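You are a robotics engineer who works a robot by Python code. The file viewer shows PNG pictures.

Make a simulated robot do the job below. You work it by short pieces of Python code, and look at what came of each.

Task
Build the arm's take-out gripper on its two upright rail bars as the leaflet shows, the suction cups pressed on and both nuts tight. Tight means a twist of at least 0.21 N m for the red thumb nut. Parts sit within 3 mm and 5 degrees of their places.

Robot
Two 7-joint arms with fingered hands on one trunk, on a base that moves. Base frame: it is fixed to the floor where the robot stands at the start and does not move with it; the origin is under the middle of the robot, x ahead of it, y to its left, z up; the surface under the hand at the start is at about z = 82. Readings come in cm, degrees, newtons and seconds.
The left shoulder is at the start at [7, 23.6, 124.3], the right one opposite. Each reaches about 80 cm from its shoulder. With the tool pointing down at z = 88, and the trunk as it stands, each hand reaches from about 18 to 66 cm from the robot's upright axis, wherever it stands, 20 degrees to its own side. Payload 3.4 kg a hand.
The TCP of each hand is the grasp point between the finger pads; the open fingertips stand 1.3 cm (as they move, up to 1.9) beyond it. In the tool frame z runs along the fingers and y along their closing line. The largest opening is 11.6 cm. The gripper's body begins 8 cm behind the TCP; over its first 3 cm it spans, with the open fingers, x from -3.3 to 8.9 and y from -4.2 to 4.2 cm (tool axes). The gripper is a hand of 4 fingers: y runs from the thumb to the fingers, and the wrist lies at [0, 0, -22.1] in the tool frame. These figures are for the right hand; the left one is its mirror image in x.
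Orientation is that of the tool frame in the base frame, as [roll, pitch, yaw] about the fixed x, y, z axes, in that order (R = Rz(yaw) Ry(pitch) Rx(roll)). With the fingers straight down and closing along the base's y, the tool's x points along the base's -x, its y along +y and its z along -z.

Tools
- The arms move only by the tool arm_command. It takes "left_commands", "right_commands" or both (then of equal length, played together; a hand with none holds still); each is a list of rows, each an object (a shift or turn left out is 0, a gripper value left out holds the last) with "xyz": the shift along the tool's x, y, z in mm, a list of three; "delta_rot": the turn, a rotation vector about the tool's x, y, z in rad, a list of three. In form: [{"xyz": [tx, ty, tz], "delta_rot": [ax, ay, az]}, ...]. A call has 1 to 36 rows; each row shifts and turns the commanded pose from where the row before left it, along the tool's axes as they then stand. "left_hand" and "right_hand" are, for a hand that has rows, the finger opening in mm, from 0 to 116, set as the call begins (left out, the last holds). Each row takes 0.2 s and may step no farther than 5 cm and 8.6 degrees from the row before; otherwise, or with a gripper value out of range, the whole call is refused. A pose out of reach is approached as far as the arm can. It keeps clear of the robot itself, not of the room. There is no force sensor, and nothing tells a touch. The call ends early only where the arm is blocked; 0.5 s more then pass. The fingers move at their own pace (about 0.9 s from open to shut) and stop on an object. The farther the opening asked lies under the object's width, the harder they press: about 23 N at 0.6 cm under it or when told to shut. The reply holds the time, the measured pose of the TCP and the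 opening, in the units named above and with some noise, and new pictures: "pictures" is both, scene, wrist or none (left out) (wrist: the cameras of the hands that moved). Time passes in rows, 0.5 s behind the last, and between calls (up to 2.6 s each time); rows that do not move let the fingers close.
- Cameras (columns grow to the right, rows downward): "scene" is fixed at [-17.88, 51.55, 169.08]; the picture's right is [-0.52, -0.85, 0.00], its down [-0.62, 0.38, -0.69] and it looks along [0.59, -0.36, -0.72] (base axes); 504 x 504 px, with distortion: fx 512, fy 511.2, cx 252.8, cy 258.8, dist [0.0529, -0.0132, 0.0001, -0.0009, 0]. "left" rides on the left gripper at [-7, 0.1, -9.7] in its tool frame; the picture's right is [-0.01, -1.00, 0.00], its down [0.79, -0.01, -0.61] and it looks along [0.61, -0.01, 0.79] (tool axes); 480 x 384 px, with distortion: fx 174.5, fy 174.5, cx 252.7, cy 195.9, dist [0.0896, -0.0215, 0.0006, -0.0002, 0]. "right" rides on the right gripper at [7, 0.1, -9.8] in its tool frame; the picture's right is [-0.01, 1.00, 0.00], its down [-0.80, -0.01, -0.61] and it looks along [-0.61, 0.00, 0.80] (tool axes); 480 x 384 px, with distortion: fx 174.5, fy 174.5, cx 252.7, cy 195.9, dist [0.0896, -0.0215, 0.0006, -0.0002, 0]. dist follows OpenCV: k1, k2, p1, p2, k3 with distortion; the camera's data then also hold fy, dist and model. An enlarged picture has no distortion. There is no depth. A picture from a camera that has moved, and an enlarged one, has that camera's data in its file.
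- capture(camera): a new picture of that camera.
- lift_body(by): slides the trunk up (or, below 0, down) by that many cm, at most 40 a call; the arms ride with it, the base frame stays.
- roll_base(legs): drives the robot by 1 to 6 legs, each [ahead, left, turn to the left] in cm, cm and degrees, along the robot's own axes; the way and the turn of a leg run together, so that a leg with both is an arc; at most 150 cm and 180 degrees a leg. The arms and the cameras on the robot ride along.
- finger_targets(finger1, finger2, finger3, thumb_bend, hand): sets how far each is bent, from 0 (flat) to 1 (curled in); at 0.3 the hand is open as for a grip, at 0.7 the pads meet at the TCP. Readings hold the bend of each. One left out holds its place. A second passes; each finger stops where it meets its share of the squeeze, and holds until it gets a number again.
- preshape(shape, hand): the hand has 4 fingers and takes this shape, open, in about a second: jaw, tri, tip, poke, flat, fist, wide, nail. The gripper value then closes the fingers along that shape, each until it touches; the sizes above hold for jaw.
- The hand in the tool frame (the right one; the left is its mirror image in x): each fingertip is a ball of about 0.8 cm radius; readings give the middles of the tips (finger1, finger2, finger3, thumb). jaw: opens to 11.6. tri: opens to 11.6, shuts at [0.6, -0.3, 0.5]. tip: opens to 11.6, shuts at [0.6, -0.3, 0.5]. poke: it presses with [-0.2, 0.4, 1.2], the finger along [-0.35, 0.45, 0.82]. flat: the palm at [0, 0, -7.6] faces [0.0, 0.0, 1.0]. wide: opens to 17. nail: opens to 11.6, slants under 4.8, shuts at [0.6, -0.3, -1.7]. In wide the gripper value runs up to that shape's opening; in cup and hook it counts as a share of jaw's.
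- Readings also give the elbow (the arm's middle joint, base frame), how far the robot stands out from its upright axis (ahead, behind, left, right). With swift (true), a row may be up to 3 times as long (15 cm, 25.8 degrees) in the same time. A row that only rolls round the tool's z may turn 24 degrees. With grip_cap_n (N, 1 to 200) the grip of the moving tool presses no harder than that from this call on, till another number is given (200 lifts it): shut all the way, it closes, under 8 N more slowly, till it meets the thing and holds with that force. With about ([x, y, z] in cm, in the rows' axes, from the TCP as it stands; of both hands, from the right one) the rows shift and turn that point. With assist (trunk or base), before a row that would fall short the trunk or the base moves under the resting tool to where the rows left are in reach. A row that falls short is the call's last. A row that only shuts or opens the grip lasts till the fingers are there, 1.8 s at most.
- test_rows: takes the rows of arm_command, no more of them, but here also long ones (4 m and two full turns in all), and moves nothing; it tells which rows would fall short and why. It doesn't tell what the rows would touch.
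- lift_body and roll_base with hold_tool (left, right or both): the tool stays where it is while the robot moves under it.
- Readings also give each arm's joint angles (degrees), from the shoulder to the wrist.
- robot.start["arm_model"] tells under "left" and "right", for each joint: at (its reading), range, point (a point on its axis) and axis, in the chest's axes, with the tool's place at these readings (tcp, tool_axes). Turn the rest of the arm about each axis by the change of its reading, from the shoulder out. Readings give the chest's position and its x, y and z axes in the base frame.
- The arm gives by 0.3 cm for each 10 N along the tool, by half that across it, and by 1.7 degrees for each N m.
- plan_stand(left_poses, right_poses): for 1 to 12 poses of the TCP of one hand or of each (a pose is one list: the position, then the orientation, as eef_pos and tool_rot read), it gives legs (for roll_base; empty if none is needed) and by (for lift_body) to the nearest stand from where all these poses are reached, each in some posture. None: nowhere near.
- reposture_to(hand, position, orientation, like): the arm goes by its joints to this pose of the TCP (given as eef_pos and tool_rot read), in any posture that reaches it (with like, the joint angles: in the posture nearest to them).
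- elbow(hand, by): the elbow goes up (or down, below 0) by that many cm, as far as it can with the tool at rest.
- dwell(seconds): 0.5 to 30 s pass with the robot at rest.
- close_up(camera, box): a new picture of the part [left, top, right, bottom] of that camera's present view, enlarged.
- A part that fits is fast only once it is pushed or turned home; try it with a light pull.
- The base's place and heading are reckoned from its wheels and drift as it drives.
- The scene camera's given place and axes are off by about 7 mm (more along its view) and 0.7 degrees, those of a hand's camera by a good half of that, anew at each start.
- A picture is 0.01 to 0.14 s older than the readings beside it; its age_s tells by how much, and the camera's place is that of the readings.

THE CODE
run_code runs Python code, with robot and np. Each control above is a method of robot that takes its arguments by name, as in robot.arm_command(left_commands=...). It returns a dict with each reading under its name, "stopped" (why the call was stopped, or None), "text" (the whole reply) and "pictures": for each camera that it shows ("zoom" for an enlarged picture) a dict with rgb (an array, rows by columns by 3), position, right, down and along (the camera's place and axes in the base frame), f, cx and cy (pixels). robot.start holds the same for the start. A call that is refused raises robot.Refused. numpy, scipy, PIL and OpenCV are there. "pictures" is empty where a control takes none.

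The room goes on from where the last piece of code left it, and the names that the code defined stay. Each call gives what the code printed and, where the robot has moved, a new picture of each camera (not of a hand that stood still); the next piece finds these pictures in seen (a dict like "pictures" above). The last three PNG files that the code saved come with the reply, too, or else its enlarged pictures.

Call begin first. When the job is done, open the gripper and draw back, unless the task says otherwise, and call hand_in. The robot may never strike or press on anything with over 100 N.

Request:
begin()

```text
The code runs in /workdir/runs/start0.
time_s: 0.0
left_eef_pos: [38.88, 27.26, 125.2]
left_tool_rot: [179.9, 0.0, -179.9]
left_grip_width: 11.57
left_shape: jaw
left_bend: [0.3, 0.3, 0.3, 0.3]
left_fingertips: [[-1.91, 6.61, 0.52], [1.96, 6.6, 0.48], [1.92, -6.6, 0.51], [-1.84, -6.66, 0.6]]
left_joint angles: [-9.4, 132.9, 33.4, 106.1, -44.1, 93.7, -55.6]
left_elbow: [12.54, 42.21, 143.42]
right_eef_pos: [39.69, -10.7, 126.99]
right_tool_rot: [-179.9, 0.0, 179.9]
right_grip_width: 11.61
right_shape: jaw
right_bend: [0.3, 0.3, 0.3, 0.3]
right_fingertips: [[1.88, 6.63, 0.49], [-1.93, 6.67, 0.49], [-1.89, -6.56, 0.48], [1.89, -6.56, 0.53]]
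right_joint angles: [114.2, 32.2, -73.6, 96.4, 115.9, -115.2, -16.9]
right_elbow: [29.03, -35.77, 135.4]
trunk travel left (down, up): [-75.0, 19.0]
robot x, y, heading: [-0.17, 0.17, 0.0]
stands out: [48.5, 26.3, 50.4, 42.8]
chest position: [0.37, 0.12, 124.21]
chest axes: [[1.0, 0.0, -0.0023], [0.0, 1.0, -0.0005], [0.0023, 0.0005, 1.0]]
at 0 s; pictures: scene, right, left
```

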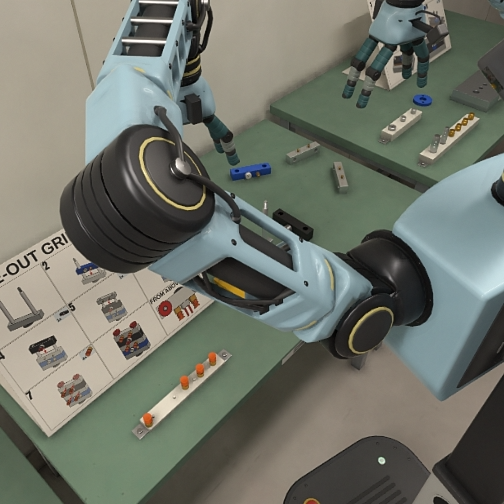

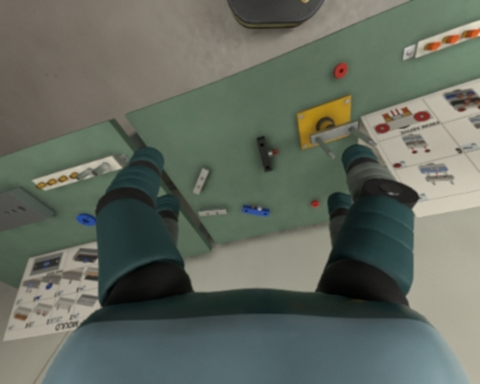

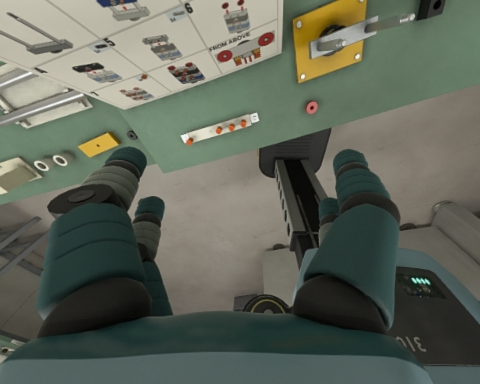

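```python
import json
from PIL import Image
print(robot.start.keys())
print(json.dumps({k:v for k,v in robot.start.items() if k not in('pictures',)},default=str)[:6000])
def save(p,name,scale=1):
    im=Image.fromarray(p['rgb'] if isinstance(p,dict) else p)
    if scale!=1: im=im.resize((int(im.width*scale),int(im.height*scale)),Image.LANCZOS)
    im.save(name)
for k,p in robot.start['pictures'].items():
    print(k,{a:b for a,b in p.items() if a!='rgb'})
r=robot.close_up(camera='scene',box=[0,225,220,445]); save(r['pictures']['zoom'],'a.png'); print(r['pictures']['zoom']['rgb'].shape)
r=robot.close_up(camera='left',box=[0,0,290,130]); save(r['pictures']['zoom'],'b.png')
r=robot.close_up(camera='right',box=[180,50,380,230]); save(r['pictures']['zoom'],'c.png')
```

```text
dict_keys(['stopped', 'text', 'time_s', 'left_eef_pos', 'left_tool_rot', 'left_grip_width', 'left_shape', 'left_bend', 'left_fingertips', 'left_joint angles', 'left_elbow', 'right_eef_pos', 'right_tool_rot', 'right_grip_width', 'right_shape', 'right_bend', 'right_fingertips', 'right_joint angles', 'right_elbow', 'trunk travel left (down, up)', 'robot x, y, heading', 'stands out', 'chest position', 'chest axes', 'pictures', 'arm_model'])
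{"stopped": null, "text": "time_s: 0.0\nleft_eef_pos: [38.88, 27.26, 125.2]\nleft_tool_rot: [179.9, 0.0, -179.9]\nleft_grip_width: 11.57\nleft_shape: jaw\nleft_bend: [0.3, 0.3, 0.3, 0.3]\nleft_fingertips: [[-1.91, 6.61, 0.52], [1.96, 6.6, 0.48], [1.92, -6.6, 0.51], [-1.84, -6.66, 0.6]]\nleft_joint angles: [-9.4, 132.9, 33.4, 106.1, -44.1, 93.7, -55.6]\nleft_elbow: [12.54, 42.21, 143.42]\nright_eef_pos: [39.69, -10.7, 126.99]\nright_tool_rot: [-179.9, 0.0, 179.9]\nright_grip_width: 11.61\nright_shape: jaw\nright_bend: [0.3, 0.3, 0.3, 0.3]\nright_fingertips: [[1.88, 6.63, 0.49], [-1.93, 6.67, 0.49], [-1.89, -6.56, 0.48], [1.89, -6.56, 0.53]]\nright_joint angles: [114.2, 32.2, -73.6, 96.4, 115.9, -115.2, -16.9]\nright_elbow: [29.03, -35.77, 135.4]\ntrunk travel left (down, up): [-75.0, 19.0]\nrobot x, y, heading: [-0.17, 0.17, 0.0]\nstands out: [48.5, 26.3, 50.4, 42.8]\nchest position: [0.37, 0.12, 124.21]\nchest axes: [[1.0, 0.0, -0.0023], [0.0, 1.0, -0.0005], [0.0023, 0.0005, 1.0]]", "time_s": 0.0, "left_eef_pos": [38.88, 27.26, 125.2], "left_tool_rot": [179.9, 0.0, -179.9], "left_grip_width": 11.57, "left_shape": "jaw", "left_bend": [0.3, 0.3, 0.3, 0.3], "left_fingertips": [[-1.91, 6.61, 0.52], [1.96, 6.6, 0.48], [1.92, -6.6, 0.51], [-1.84, -6.66, 0.6]], "left_joint angles": [-9.4, 132.9, 33.4, 106.1, -44.1, 93.7, -55.6], "left_elbow": [12.54, 42.21, 143.42], "right_eef_pos": [39.69, -10.7, 126.99], "right_tool_rot": [-179.9, 0.0, 179.9], "right_grip_width": 11.61, "right_shape": "jaw", "right_bend": [0.3, 0.3, 0.3, 0.3], "right_fingertips": [[1.88, 6.63, 0.49], [-1.93, 6.67, 0.49], [-1.89, -6.56, 0.48], [1.89, -6.56, 0.53]], "right_joint angles": [114.2, 32.2, -73.6, 96.4, 115.9, -115.2, -16.9], "right_elbow": [29.03, -35.77, 135.4], "trunk travel left (down, up)": [-75.0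, 19.0], "robot x, y, heading": [-0.17, 0.17, 0.0], "stands out": [48.5, 26.3, 50.4, 42.8], "chest position": [0.37, 0.12, 124.21], "chest axes": [[1.0, 0.0, -0.0023], [0.0, 1.0, -0.0005], [0.0023, 0.0005, 1.0]], "arm_model": {"left": {"at": [-9.35, 132.89, 33.41, 106.11, -44.06, 93.68, -55.56], "range": [[-66.0, 170.0], [-23.0, 147.0], [-147.0, 147.0], [2.0, 144.0], [-164.0, 164.0], [-115.0, 115.0], [-172.0, 172.0]], "point": [[6.71, 16.85, 0.03], [6.71, 23.54, 0.04], [7.61, 29.55, 5.55], [12.24, 42.5, 19.18], [21.25, 38.75, 21.89], [38.24, 27.12, 23.28], [38.27, 27.12, 17.78]], "axis": [[0.0, -1.0, -0.0005], [0.9871, 0.0001, -0.1603], [-0.1091, -0.7323, -0.6722], [0.4454, 0.5685, -0.6917], [-0.8235, 0.5634, -0.0673], [0.5645, 0.8254, 0.003], [-0.0042, -0.0007, 1.0]], "slides": [false, false, false, false, false, false, false], "tcp": [38.34, 27.13, 1.14], "tool_axes": [[-1.0, -0.0013, -0.0042], [-0.0013, 1.0, 0.0007], [0.0042, 0.0007, -1.0]]}, "right": {"at": [114.23, 32.16, -73.61, 96.38, 115.93, -115.17, -16.89], "range": [[-66.0, 170.0], [-23.0, 147.0], [-147.0, 147.0], [2.0, 144.0], [-164.0, 164.0], [-115.0, 115.0], [-172.0, 172.0]], "point": [[6.71, -16.98, 0.02], [6.71, -23.67, 0.01], [13.04, -28.04, 2.88], [28.81, -35.91, 10.9], [33.65, -28.76, 16.18], [39.03, -10.88, 24.98], [39.05, -10.88, 19.48]], "axis": [[0.0, -1.0, -0.0005], [0.4125, 0.0005, -0.9109], [0.7712, -0.5325, 0.349], [-0.5326, -0.2393, 0.8118], [0.2609, 0.8661, 0.4264], [0.957, -0.2901, 0.0037], [0.0039, 0.0001, -1.0]], "slides": [false, false, false, false, false, false, false], "tcp": [39.12, -10.88, 2.84], "tool_axes": [[-1.0, -0.0005, -0.0039], [-0.0005, 1.0, 0.0001], [0.0039, 0.0001, -1.0]]}}}
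scene {'position': array([-17.88,  51.55, 169.08]), 'right': array([-0.521 , -0.8536,  0.    ]), 'down': array([-0.617 ,  0.3766, -0.691 ]), 'along': array([ 0.5898, -0.36  , -0.7229]), 'f': 512.0, 'cx': 252.8, 'cy': 258.8, 'fy': 511.2, 'dist': array([ 0.0529, -0.0132,  0.0001, -0.0009,  0.    ]), 'model': 'radial', 'age_s': 0.111}
right {'position': array([ 32.72, -10.85, 136.63]), 'right': array([7.e-03, 1.e+00, 8.e-04]), 'down': array([ 0.7949, -0.006 ,  0.6068]), 'along': array([ 0.6068, -0.0036, -0.7949]), 'f': 174.5, 'cx': 252.7, 'cy': 195.9, 'fy': 174.5, 'dist': array([ 0.0896, -0.0215,  0.0006, -0.0002,  0.    ]), 'model': 'radial', 'age_s': 0.109}
left {'position': array([ 45.83,  27.32, 134.92]), 'right': array([ 0.0096, -0.9999,  0.0012]), 'down': array([-0.7955, -0.0069,  0.6059]), 'along': array([-0.6058, -0.0068, -0.7955]), 'f': 174.5, 'cx': 252.7, 'cy': 195.9, 'fy': 174.5, 'dist': array([ 0.0896, -0.0215,  0.0006, -0.0002,  0.    ]), 'model': 'radial', 'age_s': 0.121}
(504, 504, 3)
at 0 s; pictures: a.png, b.png, c.png
```

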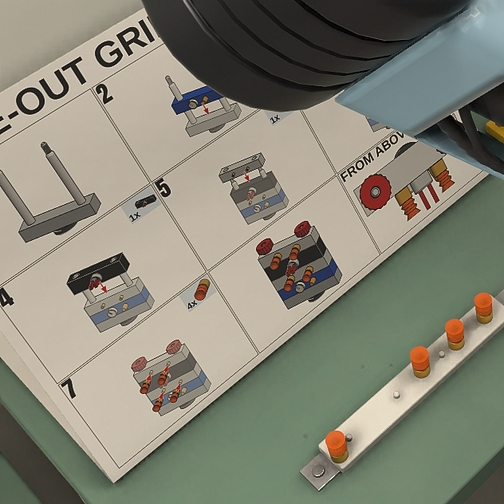

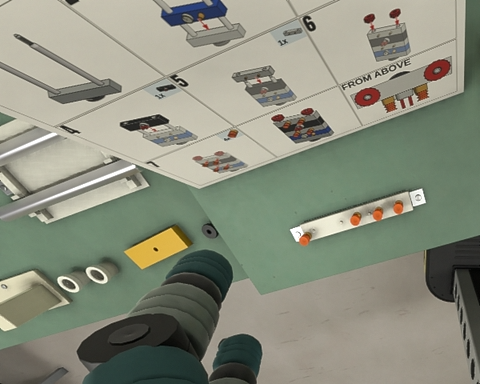

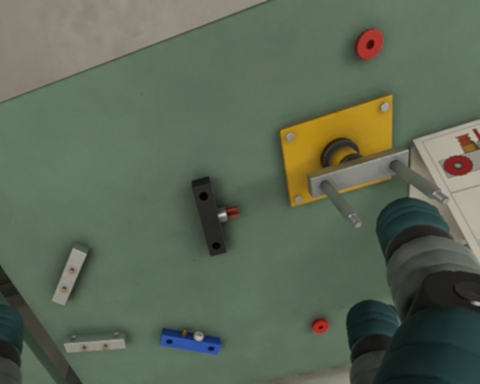

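```python
import cv2
from scipy.spatial.transform import Rotation as Rot
S={'r':robot.start}
def upd(r):
    if 'left_eef_pos' in r: S['r']=r
    if r.get('stopped'): print('STOPPED:',r['stopped'])
    return r
def pose(h):
    r=S['r']; return np.array(r[h+'_eef_pos'],float), Rot.from_euler('xyz',r[h+'_tool_rot'],degrees=True).as_matrix()
def ray(p,uv):
    K=np.array([[p['f'],0,p['cx']],[0,p.get('fy',p['f']),p['cy']],[0,0,1.]])
    d=np.array(p['dist'],float) if p.get('dist') is not None else np.zeros(5)
    n=cv2.undistortPointsIter(np.array([[uv]],float),K,d,None,None,(3,50,1e-9))[0,0]
    v=n[0]*np.array(p['right'])+n[1]*np.array(p['down'])+np.array(p['along'])
    return np.array(p['position'],float),v/np.linalg.norm(v)
def onz(p,uv,z):
    o,v=ray(p,uv); return o+v*(z-o[2])/v[2]
def proj(p,X):
    X=np.atleast_2d(np.array(X,float))-np.array(p['position'])
    c=np.stack([X@np.array(p['right']),X@np.array(p['down']),X@np.array(p['along'])],1)
    K=np.array([[p['f'],0,p['cx']],[0,p.get('fy',p['f']),p['cy']],[0,0,1.]])
    d=np.array(p['dist'],float) if p.get('dist') is not None else np.zeros(5)
    return cv2.projectPoints(c,np.zeros(3),np.zeros(3),K,d)[0][:,0]
def tri(obs):
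    A=np.zeros((3,3));b=np.zeros(3);rs=[]
    for p,uv in obs:
        o,v=ray(p,uv);M=np.eye(3)-np.outer(v,v);A+=M;b+=M@o;rs.append((o,M))
    X=np.linalg.solve(A,b)
    return X,[round(float(np.linalg.norm(M@(X-o))),2) for o,M in rs]
np.set_printoptions(precision=2,suppress=True,linewidth=150)
P=robot.start['pictures']
print(r['pictures']['zoom'].keys(), {a:b for a,b in r['pictures']['zoom'].items() if a!='rgb'})
for n,uv in dict(nutbig=(341,71),nutsmall=(315,203),black=(265,153),blue=(256,210),g1=(201,181),g2=(213,212),y1=(297,112),y2=(351,96),y3=(301,149),leafBR=(360,118),t1=(125,114),t2=(420,0),t3=(213,247),t4=(330,226)).items():
    print(n,onz(P['right'],uv,82))
for n,uv in dict(leafBL=(50,435),c1=(148,420),c2=(185,382),c3=(200,370),c4=(212,358),blue=(250,173),g1=(340,177),g2=(303,152),edge=(140,503),edge2=(300,345)).items():
    print(n,onz(P['scene'],uv,82))
print(tri([(P['scene'],(250,173)),(P['right'],(256,210))]))
print(tri([(P['scene'],(148,420)),(P['left'],(189,140))]))
print(tri([(P['right'],(341,71)),(P['left'],(312,107))]))
print(tri([(P['right'],(331,156)),(P['left'],(415,16))]))
```

```text
dict_keys(['position', 'right', 'down', 'along', 'f', 'cx', 'cy', 'age_s', 'rgb']) {'position': array([ 32.72, -10.85, 136.63]), 'right': array([0.01, 1.  , 0.  ]), 'down': array([ 0.79, -0.01,  0.61]), 'along': array([ 0.61, -0.  , -0.79]), 'f': 387.1, 'cx': 183.4, 'cy': 308.6, 'age_s': 0.109}
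nutbig [35.82 10.95 82.  ]
nutsmall [78.2  13.93 82.  ]
black [56.63 -6.91 82.  ]
blue [81.87 -9.76 82.  ]
g1 [ 67.4  -30.01  82.  ]
g2 [ 82.82 -27.87  82.  ]
y1 [44.6   1.67 82.  ]
y2 [41.19 15.28 82.  ]
y3 [55.44  4.67 82.  ]
leafBR [46.69 19.7  82.  ]
t1 [ 45.35 -46.55  82.  ]
t2 [24.78 23.1  82.  ]
t3 [106.36 -31.14  82.  ]
t4 [91.5  23.13 82.  ]
leafBL [35.17 60.75 82.  ]
c1 [28.71 45.17 82.  ]
c2 [32.13 36.16 82.  ]
c3 [32.96 32.53 82.  ]
c4 [34.14 29.26 82.  ]
blue [81.96 -8.48 82.  ]
g1 [ 67.37 -28.79  82.  ]
g2 [ 82.51 -26.97  82.  ]
edge [16.35 51.78 82.  ]
edge2 [27.57 12.62 82.  ]
(array([83.74, -9.68, 80.2 ]), [0.19, 0.19])
(array([27.44, 45.38, 84.42]), [0.04, 0.04])
(array([35.77, 11.09, 81.72]), [0.06, 0.06])
(array([ 49.58,   6.02, 100.69]), [0.19, 0.19])
at 0 s; pictures: none, as the robot has not moved
```

```python
r=upd(robot.elbow(hand='left',by=-30)); print(r['text'])
```

```text
time_s: 1.7
left_eef_pos: [38.85, 27.24, 125.2]
left_tool_rot: [180.0, 0.0, -179.9]
left_grip_width: 11.57
left_shape: jaw
left_bend: [0.3, 0.3, 0.3, 0.3]
left_fingertips: [[-1.91, 6.61, 0.52], [1.96, 6.6, 0.48], [1.92, -6.6, 0.51], [-1.84, -6.66, 0.6]]
left_joint angles: [-50.4, 118.3, 86.2, 106.1, -61.9, 113.8, -40.1]
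left_elbow: [19.07, 46.24, 133.99]
left hand out of reach, approached as far as the arm can: row 1
right_eef_pos: [39.64, -10.66, 127.0]
right_tool_rot: [-179.9, -0.1, 179.9]
right_grip_width: 11.61
right_shape: jaw
right_bend: [0.3, 0.3, 0.3, 0.3]
right_fingertips: [[1.88, 6.63, 0.49], [-1.93, 6.67, 0.49], [-1.89, -6.56, 0.48], [1.89, -6.56, 0.53]]
right_joint angles: [114.3, 32.1, -73.6, 96.3, 116.1, -115.3, -16.8]
right_elbow: [29.03, -35.77, 135.4]
trunk travel left (down, up): [-75.0, 19.0]
robot x, y, heading: [-0.17, 0.17, 0.0]
stands out: [48.4, 26.3, 53.0, 42.7]
chest position: [0.24, -0.03, 124.19]
chest axes: [[1.0, 0.0, -0.0024], [0.0, 1.0, -0.0006], [0.0024, 0.0006, 1.0]]
at 2 s; pictures: scene
```

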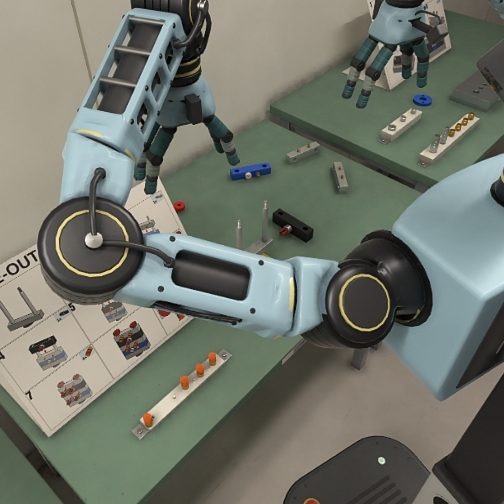

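```python
from scipy.optimize import least_squares
AM=robot.start['arm_model']
def fk(h,q,full=False):
    m=AM[h]; R=np.eye(3); t=np.zeros(3); pts=[]
    for i in range(7):
        a=np.array(m['axis'][i]); a=a/np.linalg.norm(a); p=np.array(m['point'][i])
        pts.append(R@p+t)
        Ri=Rot.from_rotvec(a*np.radians(q[i]-m['at'][i])).as_matrix()
        t=R@(p-Ri@p)+t; R=R@Ri
    pos=R@np.array(m['tcp'])+t; Rt=R@np.array(m['tool_axes']).T
    C=np.array(S['r']['chest axes']).T; c=np.array(S['r']['chest position'])
    if full: return C@pos+c, C@Rt, [C@p+c for p in pts]
    return C@pos+c, C@Rt
for h in('left','right'):
    p,R=fk(h,S['r'][h+'_joint angles']); print(p,pose(h)[0],Rot.from_matrix(R.T@pose(h)[1]).magnitude()*57.3)
def ik(h,pos,R,q0,w=0.002):
    lo,hi=np.array(AM[h]['range']).T
    q0=np.clip(q0,lo+1,hi-1)
    def f(q):
        p,Rq=fk(h,q); return np.r_[p-pos,Rot.from_matrix(Rq.T@R).as_rotvec()*30,w*(q-q0)]
    s=least_squares(f,q0,bounds=(lo+0.5,hi-0.5),max_nfev=80)
    e=f(s.x); return s.x,np.linalg.norm(e[:6])
def iks(h,pos,R,n=20,seed=0):
    rg=np.random.default_rng(seed); lo,hi=np.array(AM[h]['range']).T; out=[]
    for i in range(n):
        q,e=ik(h,pos,R,lo+(hi-lo)*rg.uniform(.1,.9,7))
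        if e<0.2:
            out.append((min((q-lo).min(),(hi-q).min()),q,fk(h,q,True)[2][3]))
    return sorted(out,key=lambda a:-a[0])
def Rzy(z,y):
    z=np.array(z,float);z/=np.linalg.norm(z);y=np.array(y,float);y=y-z*(y@z);y/=np.linalg.norm(y)
    return np.stack([np.cross(y,z),y,z],1)
def eul(R): return [float(a) for a in Rot.from_matrix(R).as_euler('xyz',degrees=True)]
def Rdown(yaw): # closing line at yaw+90
    return Rot.from_euler('z',yaw,degrees=True).as_matrix()@np.diag([-1.,1,-1])
print(tri([(seen['scene'],(163,180)),(P['right'],(415,217))]))
for pos,R in [((28,30,112),Rzy((1,0.2,-0.1),(0,-1,0))),((28,30,112),Rzy((1,0.2,-0.1),(0,1,0))),((30,22,105),Rzy((1,0,-0.6),(0,-1,0)))]:
    print(pos)
    for m,q,e in iks('left',np.array(pos),R,12)[:5]: print('  ',round(m),q,e)
```

```text
[ 38.52  27.06 125.3 ] [ 38.85  27.24 125.2 ] 0.10334246070307375
[ 39.3  -10.91 127.  ] [ 39.64 -10.66 127.  ] 0.12009312503198621
(array([ 60.83,  24.43, 107.05]), [0.43, 0.43])
(28, 30, 112)
(28, 30, 112)
(30, 22, 105)
at 2 s; pictures: none, as the robot has not moved
```

```python
print(onz(seen['scene'],(358,366),0), onz(seen['scene'],(380,437),15), onz(seen['scene'],(290,500),15))
r=robot.close_up(camera='scene',box=[250,270,504,504]); save(r['pictures']['zoom'],'a.png')
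r=robot.close_up(camera='left',box=[220,60,480,330]); save(r['pictures']['zoom'],'b.png')
r=robot.close_up(camera='scene',box=[215,130,365,280]); save(r['pictures']['zoom'],'c.png')
```

```text
[ 51.2  -37.37   0.  ] [ 21.89 -18.98  15.  ] [21.08 15.32 15.  ]
at 2 s; pictures: a.png, b.png, c.png
```

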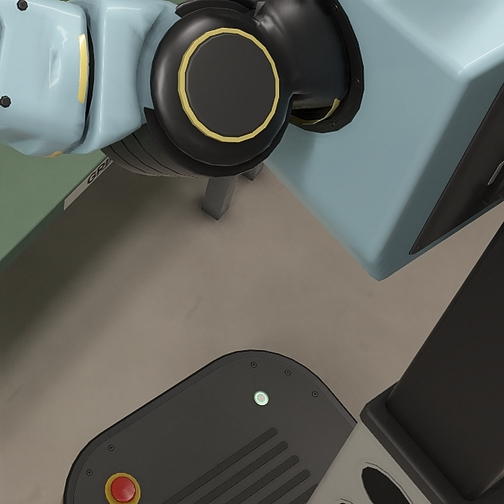

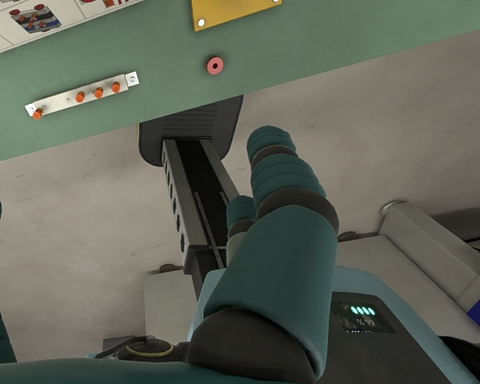

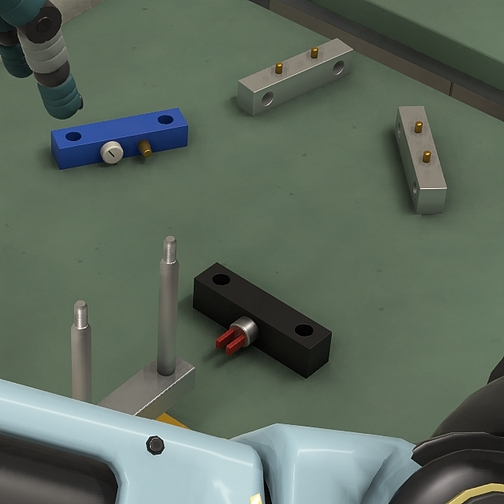

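```python
r=upd(robot.roll_base(legs=[[0,0,16.4],[0,-27,0]])); print(r['text'])
r=robot.close_up(camera='scene',box=[0,170,270,440]); save(r['pictures']['zoom'],'a.png',2)
```

```text
time_s: 4.6
left_eef_pos: [36.94, 12.6, 125.18]
left_tool_rot: [-179.7, -0.1, -164.2]
left_grip_width: 11.57
left_shape: jaw
left_bend: [0.3, 0.3, 0.3, 0.3]
left_fingertips: [[-1.91, 6.61, 0.52], [1.96, 6.6, 0.48], [1.92, -6.6, 0.51], [-1.84, -6.66, 0.6]]
left_joint angles: [-50.4, 118.3, 86.1, 106.0, -61.9, 113.8, -40.2]
left_elbow: [12.46, 25.09, 134.2]
right_eef_pos: [48.07, -23.75, 127.02]
right_tool_rot: [-179.9, -0.1, -164.3]
right_grip_width: 11.61
right_shape: jaw
right_bend: [0.3, 0.3, 0.3, 0.3]
right_fingertips: [[1.88, 6.63, 0.49], [-1.93, 6.67, 0.49], [-1.89, -6.56, 0.48], [1.89, -6.56, 0.53]]
right_joint angles: [114.3, 32.1, -73.6, 96.3, 116.0, -115.3, -16.9]
right_elbow: [44.65, -51.35, 135.0]
trunk travel left (down, up): [-74.9, 19.1]
robot x, y, heading: [6.84, -24.79, 15.8]
stands out: [48.5, 26.3, 53.4, 42.3]
chest position: [7.03, -23.99, 124.16]
chest axes: [[0.9622, 0.2722, -0.0025], [-0.2722, 0.9622, -0.0036], [0.0014, 0.0041, 1.0]]
at 5 s; pictures: scene, right, left, a.png
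```

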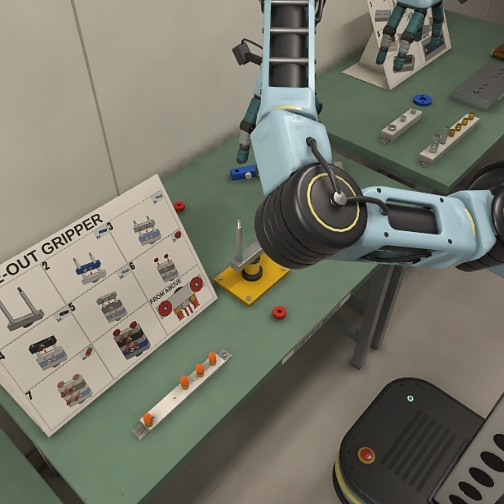

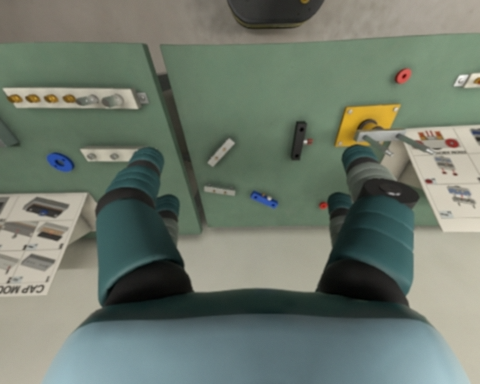

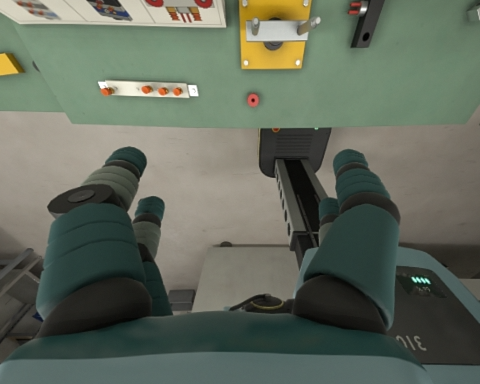

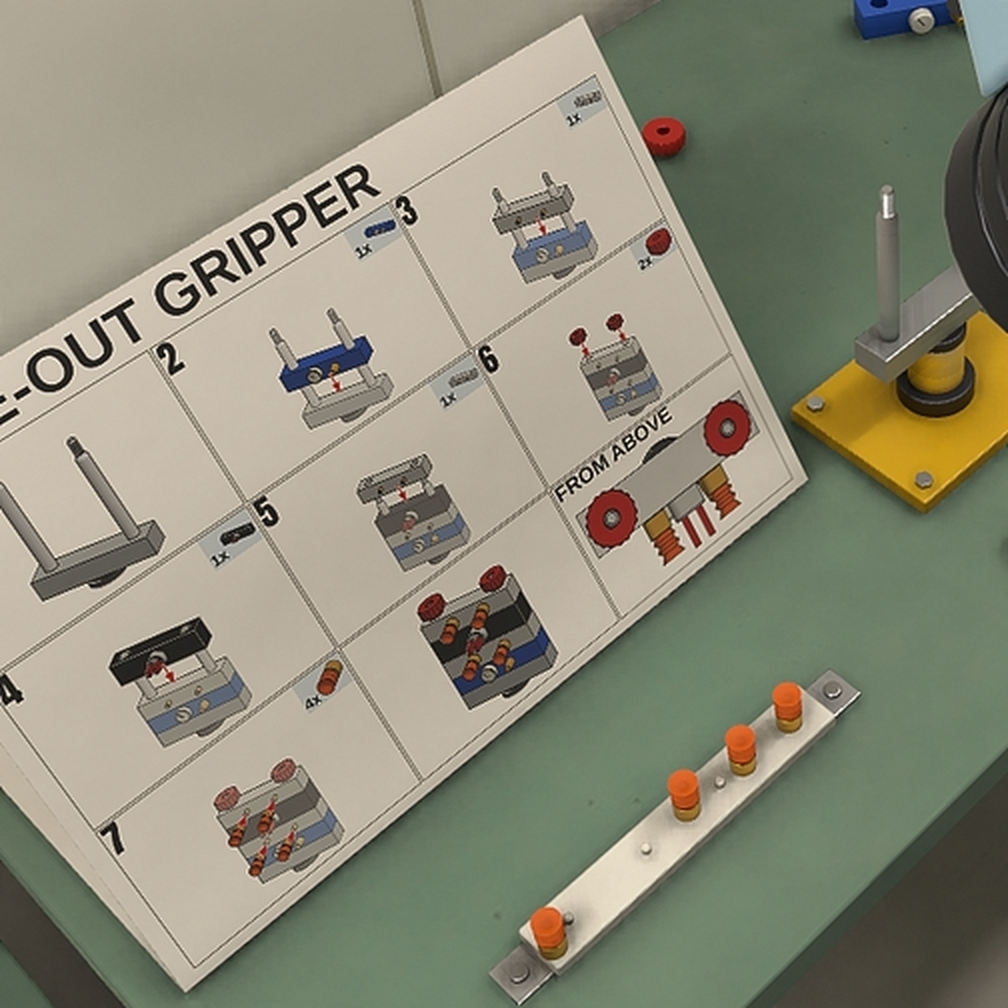

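```python
def zoom(cam,box):
    return robot.close_up(camera=cam,box=[int(b) for b in box])['pictures']['zoom']
def zc(cam,c,w):
    H,W=(504,504) if cam=='scene' else (384,480)
    h=w*H/W
    x0=np.clip(c[0]-w/2,0,W-w); y0=np.clip(c[1]-h/2,0,H-h)
    return zoom(cam,[x0,y0,x0+w,y0+h])
def tile(ps,name,cols=2,scale=1):
    ims=[p['rgb'] if isinstance(p,dict) else p for p in ps]
    H=max(i.shape[0] for i in ims);W=max(i.shape[1] for i in ims)
    rows=(len(ims)+cols-1)//cols
    out=np.zeros((rows*H,cols*W,3),np.uint8)
    for k,i in enumerate(ims): out[(k//cols)*H:(k//cols)*H+i.shape[0],(k%cols)*W:(k%cols)*W+i.shape[1]]=i
    save(out,name,scale)
tile([zc('scene',c,56) for c in [(90,268),(147,230),(48,352),(111,307)]],'a.png')
tile([zc('scene',c,56) for c in [(166,268),(75,390),(131,341),(180,298)]],'b.png')
tile([zc('scene',c,56) for c in [(200,370),(150,420),(279,312),(180,206)]],'c.png')
```

```text
at 5 s; pictures: a.png, b.png, c.png
```

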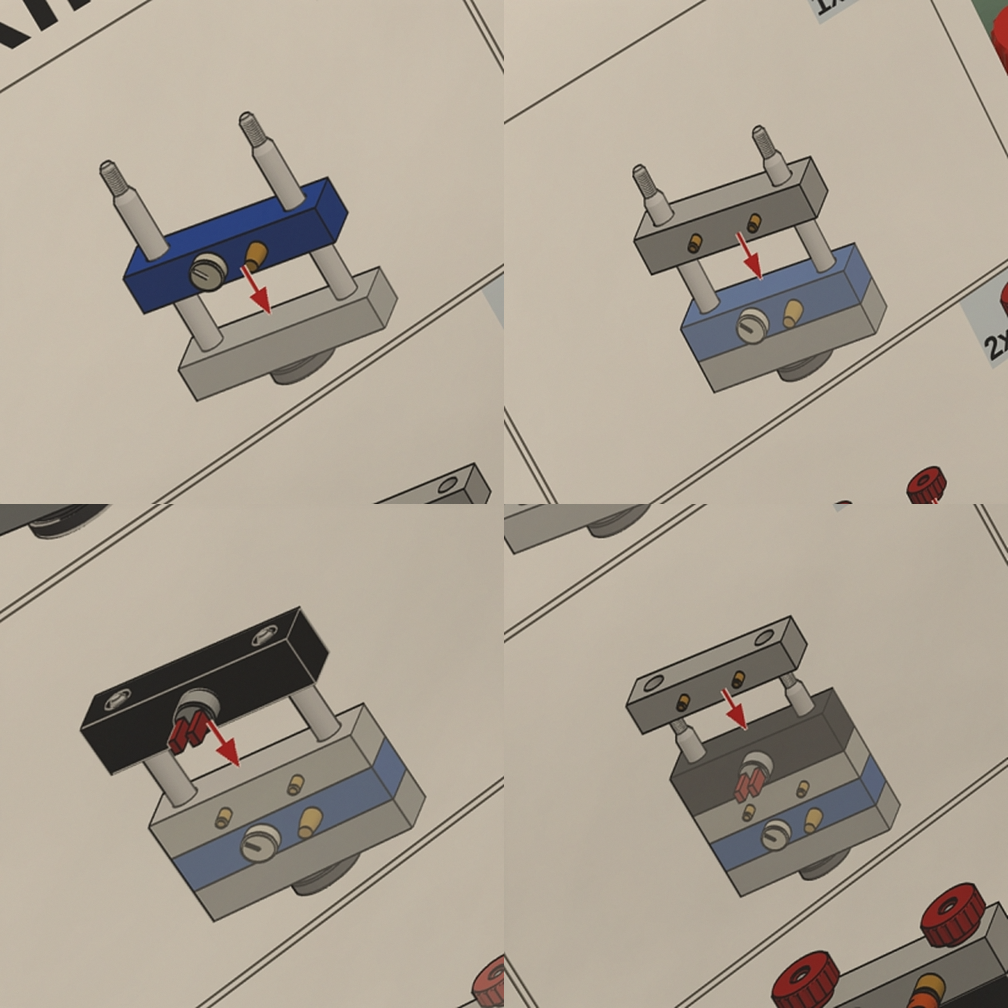

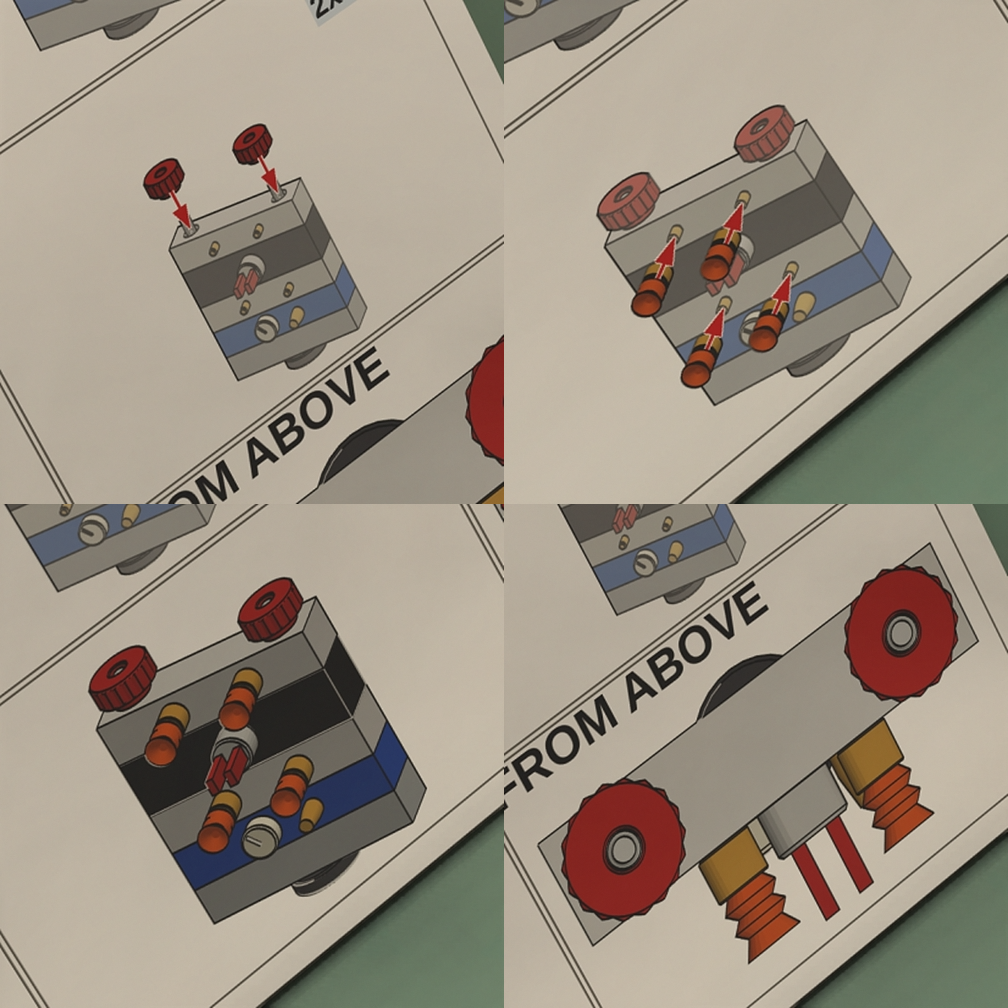

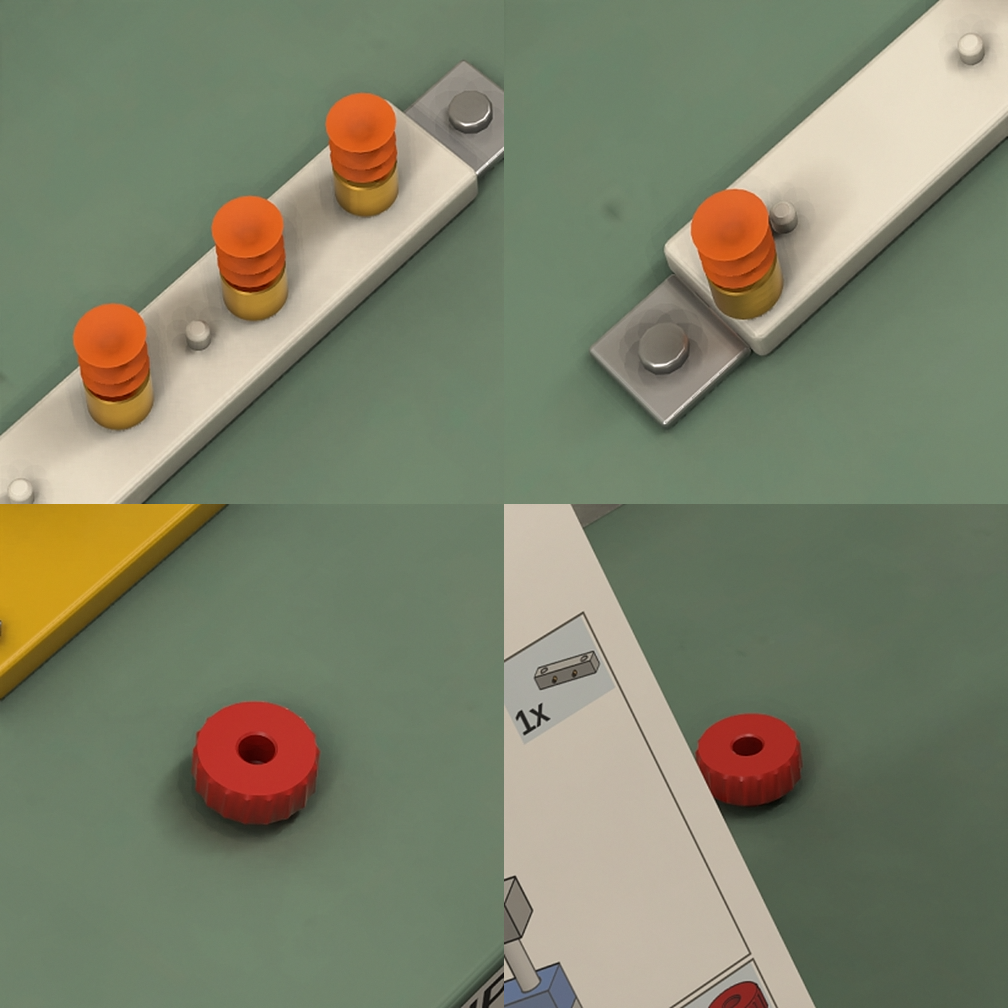

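```python
CMD={}
def sync(h=None):
    for k in ([h] if h else ['left','right']): CMD[k]=pose(k)
def mkrows(p0,R0,p1,R1,step=3.0,astep=7.0,nmin=1):
    rv=Rot.from_matrix(R0.T@R1).as_rotvec()
    n=max(nmin,int(np.ceil(np.linalg.norm(p1-p0)/step-1e-9)),int(np.ceil(np.degrees(np.linalg.norm(rv))/astep-1e-9)))
    rows=[];R=R0
    for i in range(n):
        rows.append({'xyz':[float(a) for a in R.T@(p1-p0)/n*10],'delta_rot':[float(a) for a in rv/n]})
        R=R@Rot.from_rotvec(rv/n).as_matrix()
    return rows
def rep(h):
    p,R=pose(h);r=S['r']
    e=p-CMD[h][0]; er=np.degrees(Rot.from_matrix(R@CMD[h][1].T).as_rotvec())
    print(h,'pos',p,'err',e,'rot err',er,'w',r[h+'_grip_width'],'q',r[h+'_joint angles'])
def move(h,p=None,R=None,w=None,step=3.0,astep=7.0,nmin=1,cap=None,quiet=False,**kw):
    p0,R0=CMD[h]; p=p0 if p is None else np.array(p,float); R=R0 if R is None else R
    rows=mkrows(p0,R0,p,R,step,astep,nmin); ok=True
    while rows:
        a={h+'_commands':rows[:36]}; rows=rows[36:]
        if w is not None: a[h+'_hand']=w
        if cap is not None: a['grip_cap_n']=cap
        r=upd(robot.arm_command(**a,**kw))
        if r['stopped'] or 'out of reach' in r['text']:
            print([l for l in r['text'].split('\n') if ': [' not in l]); ok=False; break
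    CMD[h]=(p,R)
    if not quiet or not ok: rep(h)
    if not ok: sync(h)
    return ok
def test(h,p,R):
    p0,R0=CMD[h]; return robot.test_rows(**{h+'_commands':mkrows(p0,R0,np.array(p,float),R,5,8)[:36]})['text']
r=upd(robot.roll_base(legs=[[11,2,0]])); print(r['text']); sync()
H=15.8
print(robot.plan_stand(right_poses=[[82,-9,84]+eul(Rdown(H+90)),[82.7,-27.5,84]+eul(Rdown(H)),[48.5,8.5,100]+eul(Rdown(H+90))])['text'])
```

```text
time_s: 6.4
left_eef_pos: [47.26, 17.22, 125.14]
left_tool_rot: [-180.0, -0.3, -164.4]
left_grip_width: 11.57
left_shape: jaw
left_bend: [0.3, 0.3, 0.3, 0.3]
left_fingertips: [[-1.91, 6.61, 0.52], [1.96, 6.6, 0.48], [1.92, -6.6, 0.51], [-1.84, -6.66, 0.6]]
left_joint angles: [-50.4, 118.4, 86.1, 105.9, -61.9, 113.8, -40.3]
left_elbow: [22.7, 29.89, 134.04]
right_eef_pos: [58.25, -19.18, 126.85]
right_tool_rot: [-179.9, -0.3, -164.3]
right_grip_width: 11.61
right_shape: jaw
right_bend: [0.3, 0.3, 0.3, 0.3]
right_fingertips: [[1.88, 6.63, 0.49], [-1.93, 6.67, 0.49], [-1.89, -6.56, 0.48], [1.89, -6.56, 0.53]]
right_joint angles: [114.3, 32.0, -73.6, 96.1, 116.0, -115.3, -16.9]
right_elbow: [54.35, -46.2, 135.03]
trunk travel left (down, up): [-74.9, 19.1]
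robot x, y, heading: [16.82, -19.72, 15.6]
stands out: [48.7, 26.3, 53.0, 42.7]
chest position: [17.3, -19.48, 124.28]
chest axes: [[0.963, 0.2695, -0.0042], [-0.2695, 0.963, -0.0009], [0.0038, 0.002, 1.0]]
legs: [[15.0, 7.5, 0.0]]
by: -10.0
at 6 s; pictures: scene, right, left
```

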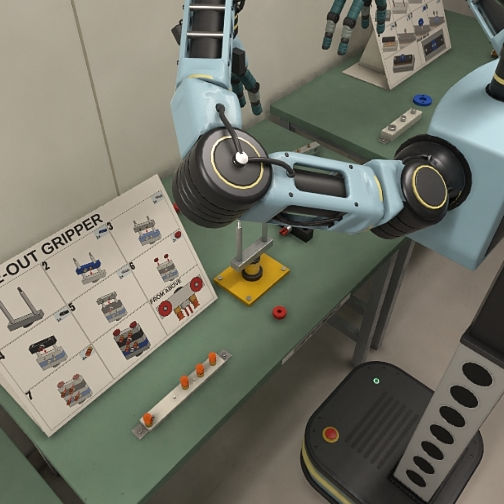

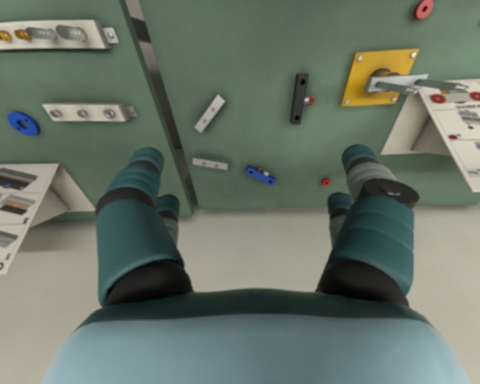

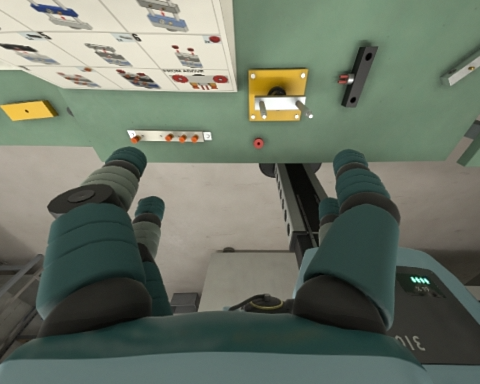

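```python
H=15.7
TR=Rot.from_euler('z',H,degrees=True).as_matrix()
def B(u,v,z): return TR@np.array([u,v,z],float)
def T(p): return np.asarray(p)@TR
zl=zc('left',(280,97),90); zr=zc('right',(388,80),110); zs=zc('scene',(253,262),100)
save(zl,'a.png',2); save(zr,'b.png',2); save(zs,'c.png',2)
```

```text
at 6 s; pictures: a.png, b.png, c.png
```

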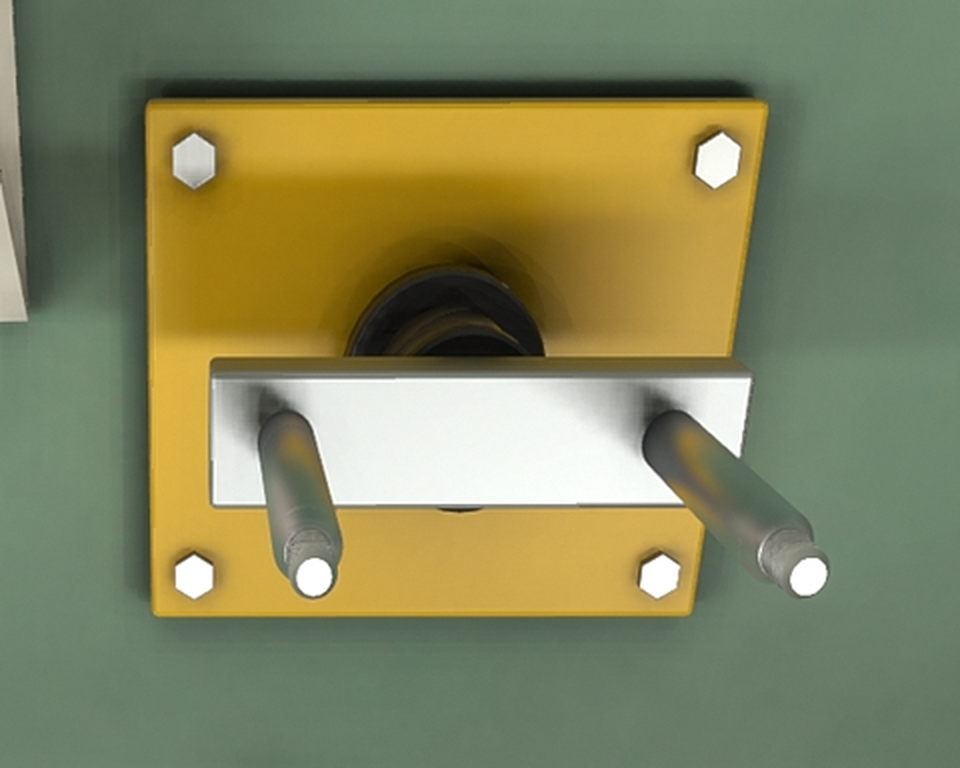

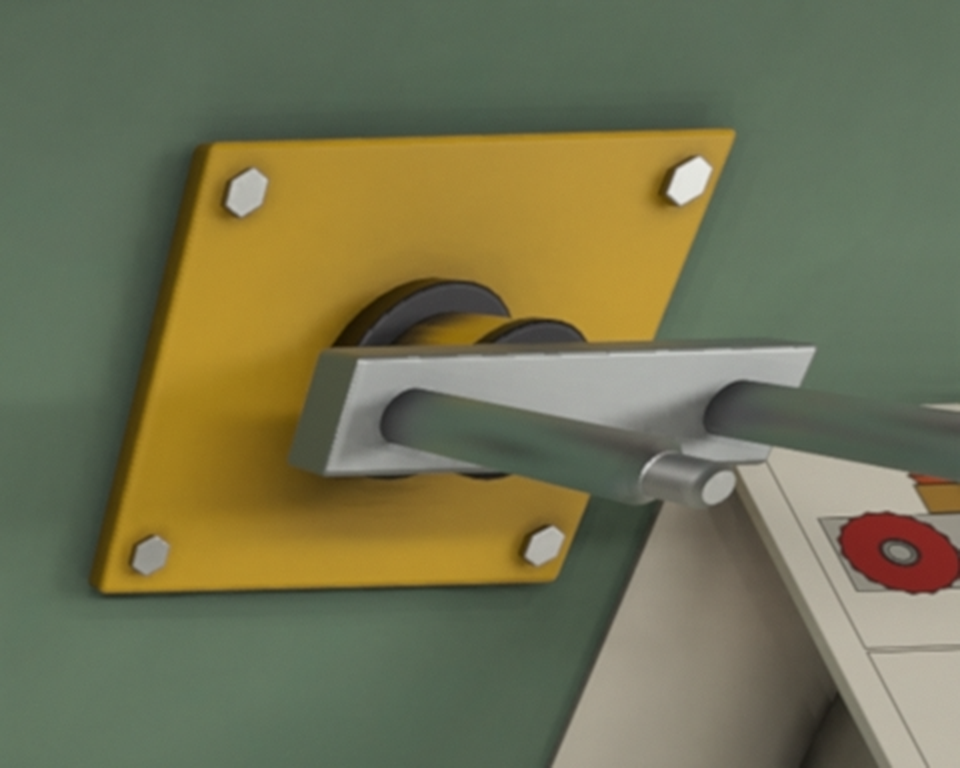

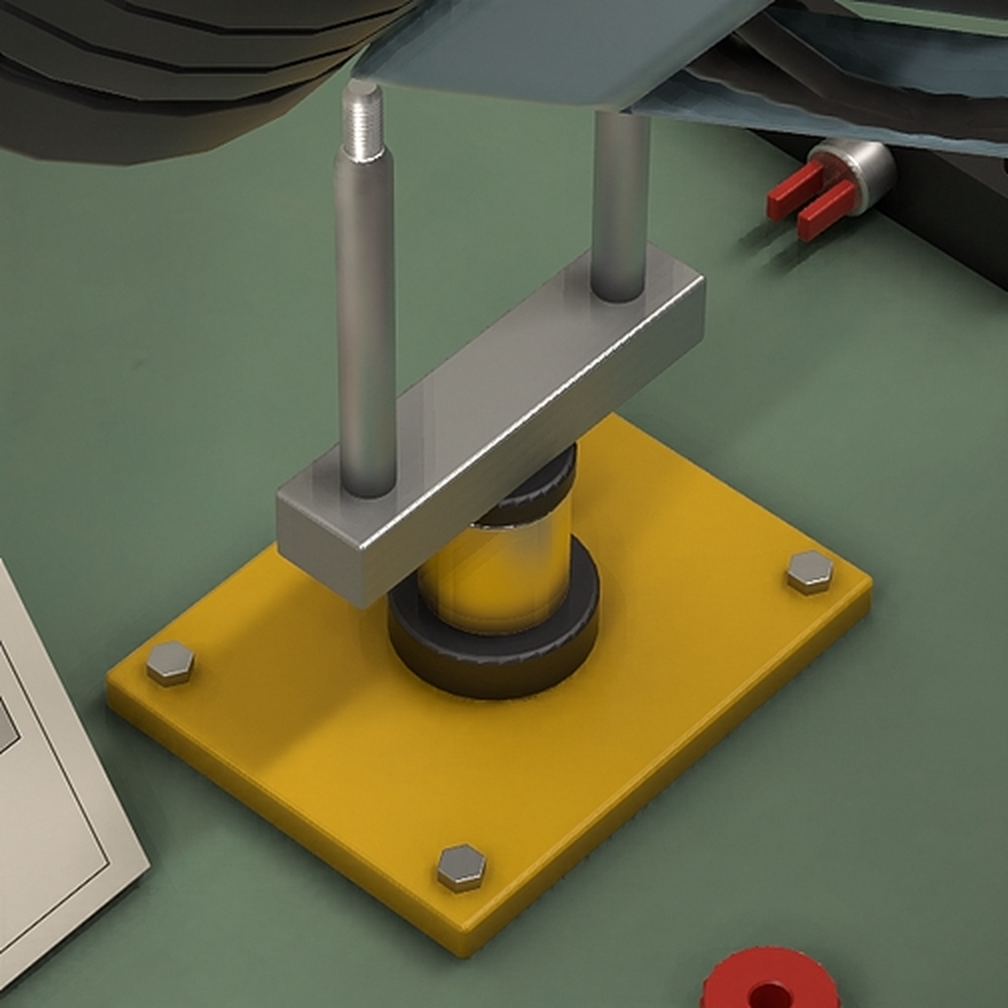

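```python
def h2(uv): return (uv[0]/2-0.25,uv[1]/2-0.25)
ob={'bFL':[(zl,(194,576)),(zr,(689,181)),(zs,(462,862))],
'bFR':[(zl,(659,575)),(zr,(246,192)),(zs,(811,567))],
'bBL':[(zl,(194,160)),(zr,(545,546)),(zs,(170,659))],
'bBR':[(zl,(718,159)),(zr,(150,555))],
'tipR':[(zl,(808,577)),(zr,(717,487))],
'tipL':[(zl,(314,578)),(zs,(363,88))],
'barFL':[(zl,(213,504)),(zr,(814,347)),(zs,(362,546))],
'barFR':[(zr,(359,360)),(zs,(704,278))],
'barBL':[(zl,(212,377)),(zr,(769,459)),(zs,(277,494))],
'barBR':[(zl,(753,376)),(zr,(326,474))]}
F={}
for k,o in ob.items():
    X,e=tri([(p,h2(uv)) for p,uv in o]); F[k]=X; print(k,T(X),e)
print(T(pose('left')[0]),T(pose('right')[0]),T(S['r']['chest position']))
```

```text
bFL [44.85  3.11 82.71] [0.5, 0.68, 0.71]
bFR [44.98 -8.78 82.62] [0.48, 0.64, 0.77]
bBL [53.74  3.25 82.55] [0.45, 0.61, 0.7]
bBR [53.59 -8.78 81.54] [0.15, 0.15]
tipR [ 49.06  -6.84 100.77] [0.17, 0.17]
tipL [ 49.23   1.74 102.11] [0.15, 0.15]
barFL [48.05  2.78 90.07] [0.46, 0.63, 0.67]
barFR [48.48 -8.5  89.81] [0.57, 0.57]
barBL [50.45  2.9  90.05] [0.4, 0.57, 0.64]
barBR [50.32 -8.38 89.34] [0.18, 0.18]
[ 50.16   3.79 125.14] [ 50.89 -34.23 126.85] [ 11.38 -23.43 124.28]
at 6 s; pictures: none, as the robot has not moved
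```

```python
def Rt(yaw=0,tilt=0,side=0):
    # table-frame: start pointing down (x=-u,y=+v); spin by yaw about vertical, then lean fingers forward (+u) by tilt, then toward +v by side
    return TR@Rot.from_euler('x',side,degrees=True).as_matrix()@Rot.from_euler('y',-tilt,degrees=True).as_matrix()@Rdown(yaw)
FX=dict(u=49.2,v=-2.7)
def sd_box(p,c,h):
    d=np.abs(p-np.array(c))-np.array(h); return np.linalg.norm(np.maximum(d,0))+min(d.max(),0)
def obst(pt):
    d={'table':sd_box(pt,(62,0,80),(32,200,2)),
       'fixture':sd_box(pt,(FX['u'],FX['v'],92),(1.3,5.6,10))}
    nrm=np.array([-25,0,14.7]);nrm/=np.linalg.norm(nrm)
    d['leaflet']=max((pt-np.array([50.3,0,82]))@nrm,sd_box(pt,(60,31,94.5),(10,22,12.8)))
    return d
def hsph(h,w=11.6):
    s=1 if h=='right' else -1; a=w/2+0.8
    L=[((x,y*yy,z),r) for x in(1.9,-1.9) for y in(1,-1) for yy,z,r in[(a,0.5,0.9),(a*.75+1.2,-3,1.4),(3.5,-7,1.6)]]
    return L+[((0,0,-10),4.8),((7*s,0,-10),2.6),((0,0,-16),4.5),((0,0,-22),5)]
def clear(h,p,R,q=None,w=11.6,ign=()):
    sp=[(p+R@np.array(c),r) for c,r in hsph(h,w)]
    if q is not None:
        pts=fk(h,q,True)[2]
        sp+=[(pts[3]+(pts[5]-pts[3])*t,6.5) for t in(0,.25,.5,.75)]
    best=(99,'')
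    for c,r in sp:
        for k,d in obst(T(c)).items():
            if k not in ign and d-r<best[0]: best=(round(d-r,1),k)
    return best
def plan(h,poses,q=None,start=None,w=11.6,ign=(),pr=True):
    q=np.array(S['r'][h+'_joint angles']) if q is None else q
    p0,R0=start or CMD[h]; lo,hi=np.array(AM[h]['range']).T; ok=True
    for p1,R1 in poses:
        rv=Rot.from_matrix(R0.T@R1).as_rotvec(); n=int(max(1,np.linalg.norm(p1-p0)/4,np.degrees(np.linalg.norm(rv))/12))
        worst=(99,'');em=0
        for i in range(1,n+1):
            p=p0+(p1-p0)*i/n;R=R0@Rot.from_rotvec(rv*i/n).as_matrix()
            q,e=ik(h,p,R,q); em=max(em,e); worst=min(worst,clear(h,p,R,q,w,ign))
        if pr: print(T(p1),'err %.2f'%em,worst,q.round(0),'elbow',T(fk(h,q,True)[2][3]).round(0))
        p0,R0=p1,R1
    return q
CAMN={'left':(np.array([-7,.1,-9.7]),np.array([[-.01,-1,0],[.79,-.01,-.61],[.61,-.01,.79]]).T),
      'right':(np.array([7,.1,-9.8]),np.array([[-.01,1,0],[-.8,-.01,-.61],[-.61,0,.8]]).T)}
def look(h,R,X,dist,px=(252,90)):
    c,Rc=CAMN[h]; d=np.array([(px[0]-252.7)/174.5,(px[1]-195.9)/174.5,1]);d/=np.linalg.norm(d)
    return X-R@Rc@d*dist-R@c,R
PC=B(48.5,-2.7,82.8)
PL=[look('left',Rt(0,0),PC,33,(252,70)),look('left',Rt(0,20),PC,33,(252,110)),look('left',Rt(-45,0),PC,33,(252,90)),look('left',Rt(-90,0),PC,33,(252,100)),
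    look('left',Rt(-90,25),PC,32,(252,70)),look('left',Rt(-135,0),PC,33,(252,100)),look('left',Rt(-180,0),PC,33,(252,80)),look('left',Rt(-180,25),PC,30,(252,80)),look('left',Rt(-180,25,-25),PC,30,(252,90))]
plan('left',PL)
```

```text
[ 42.57  -2.83 106.02] err 0.00 (np.float64(4.1), 'fixture') [-65. 111.  74. 141. -79.  88. -20.] elbow [ 30.  25. 129.]
[ 40.35  -2.77 103.86] err 7.10 (np.float64(5.1), 'fixture') [-65. 114.  70. 143. -95.  82. -13.] elbow [ 31.  24. 129.]
[ 46.08  -0.43 105.83] err 4.56 (np.float64(2.2), 'fixture') [-65. 110.  72. 133. -81.  88. -73.] elbow [ 29.  25. 128.]
[ 48.41  -0.79 105.64] err 0.00 (np.float64(2.9), 'fixture') [ -65.  114.   71.  128.  -80.   87. -120.] elbow [ 31.  24. 129.]
[ 38.99   3.26 102.88] err 9.63 (np.float64(2.3), 'fixture') [ -65.   85.   66.  143. -100.   80. -131.] elbow [ 19.  28. 123.]
[ 49.79  -1.29 105.64] err 5.72 (np.float64(2.2), 'fixture') [ -65.  117.   70.  125.  -80.   86. -166.] elbow [ 32.  23. 129.]
[ 53.15  -2.58 105.95] err 12.38 (np.float64(2.6), 'fixture') [ -36.  146.   33.  139.  -91.   50. -171.] elbow [ 34.  14. 142.]
[ 44.39  -2.58 103.13] err 6.05 (np.float64(1.2), 'fixture') [ -30.  146.   26.  143. -102.   45. -171.] elbow [ 32.  14. 143.]
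[ 43.33   5.73 100.63] err 5.47 (np.float64(1.8), 'fixture') [  -1.  144.  -42.  143. -141.  -15. -171.] elbow [ 21.  18. 145.]
at 6 s; pictures: none, as the robot has not moved
```

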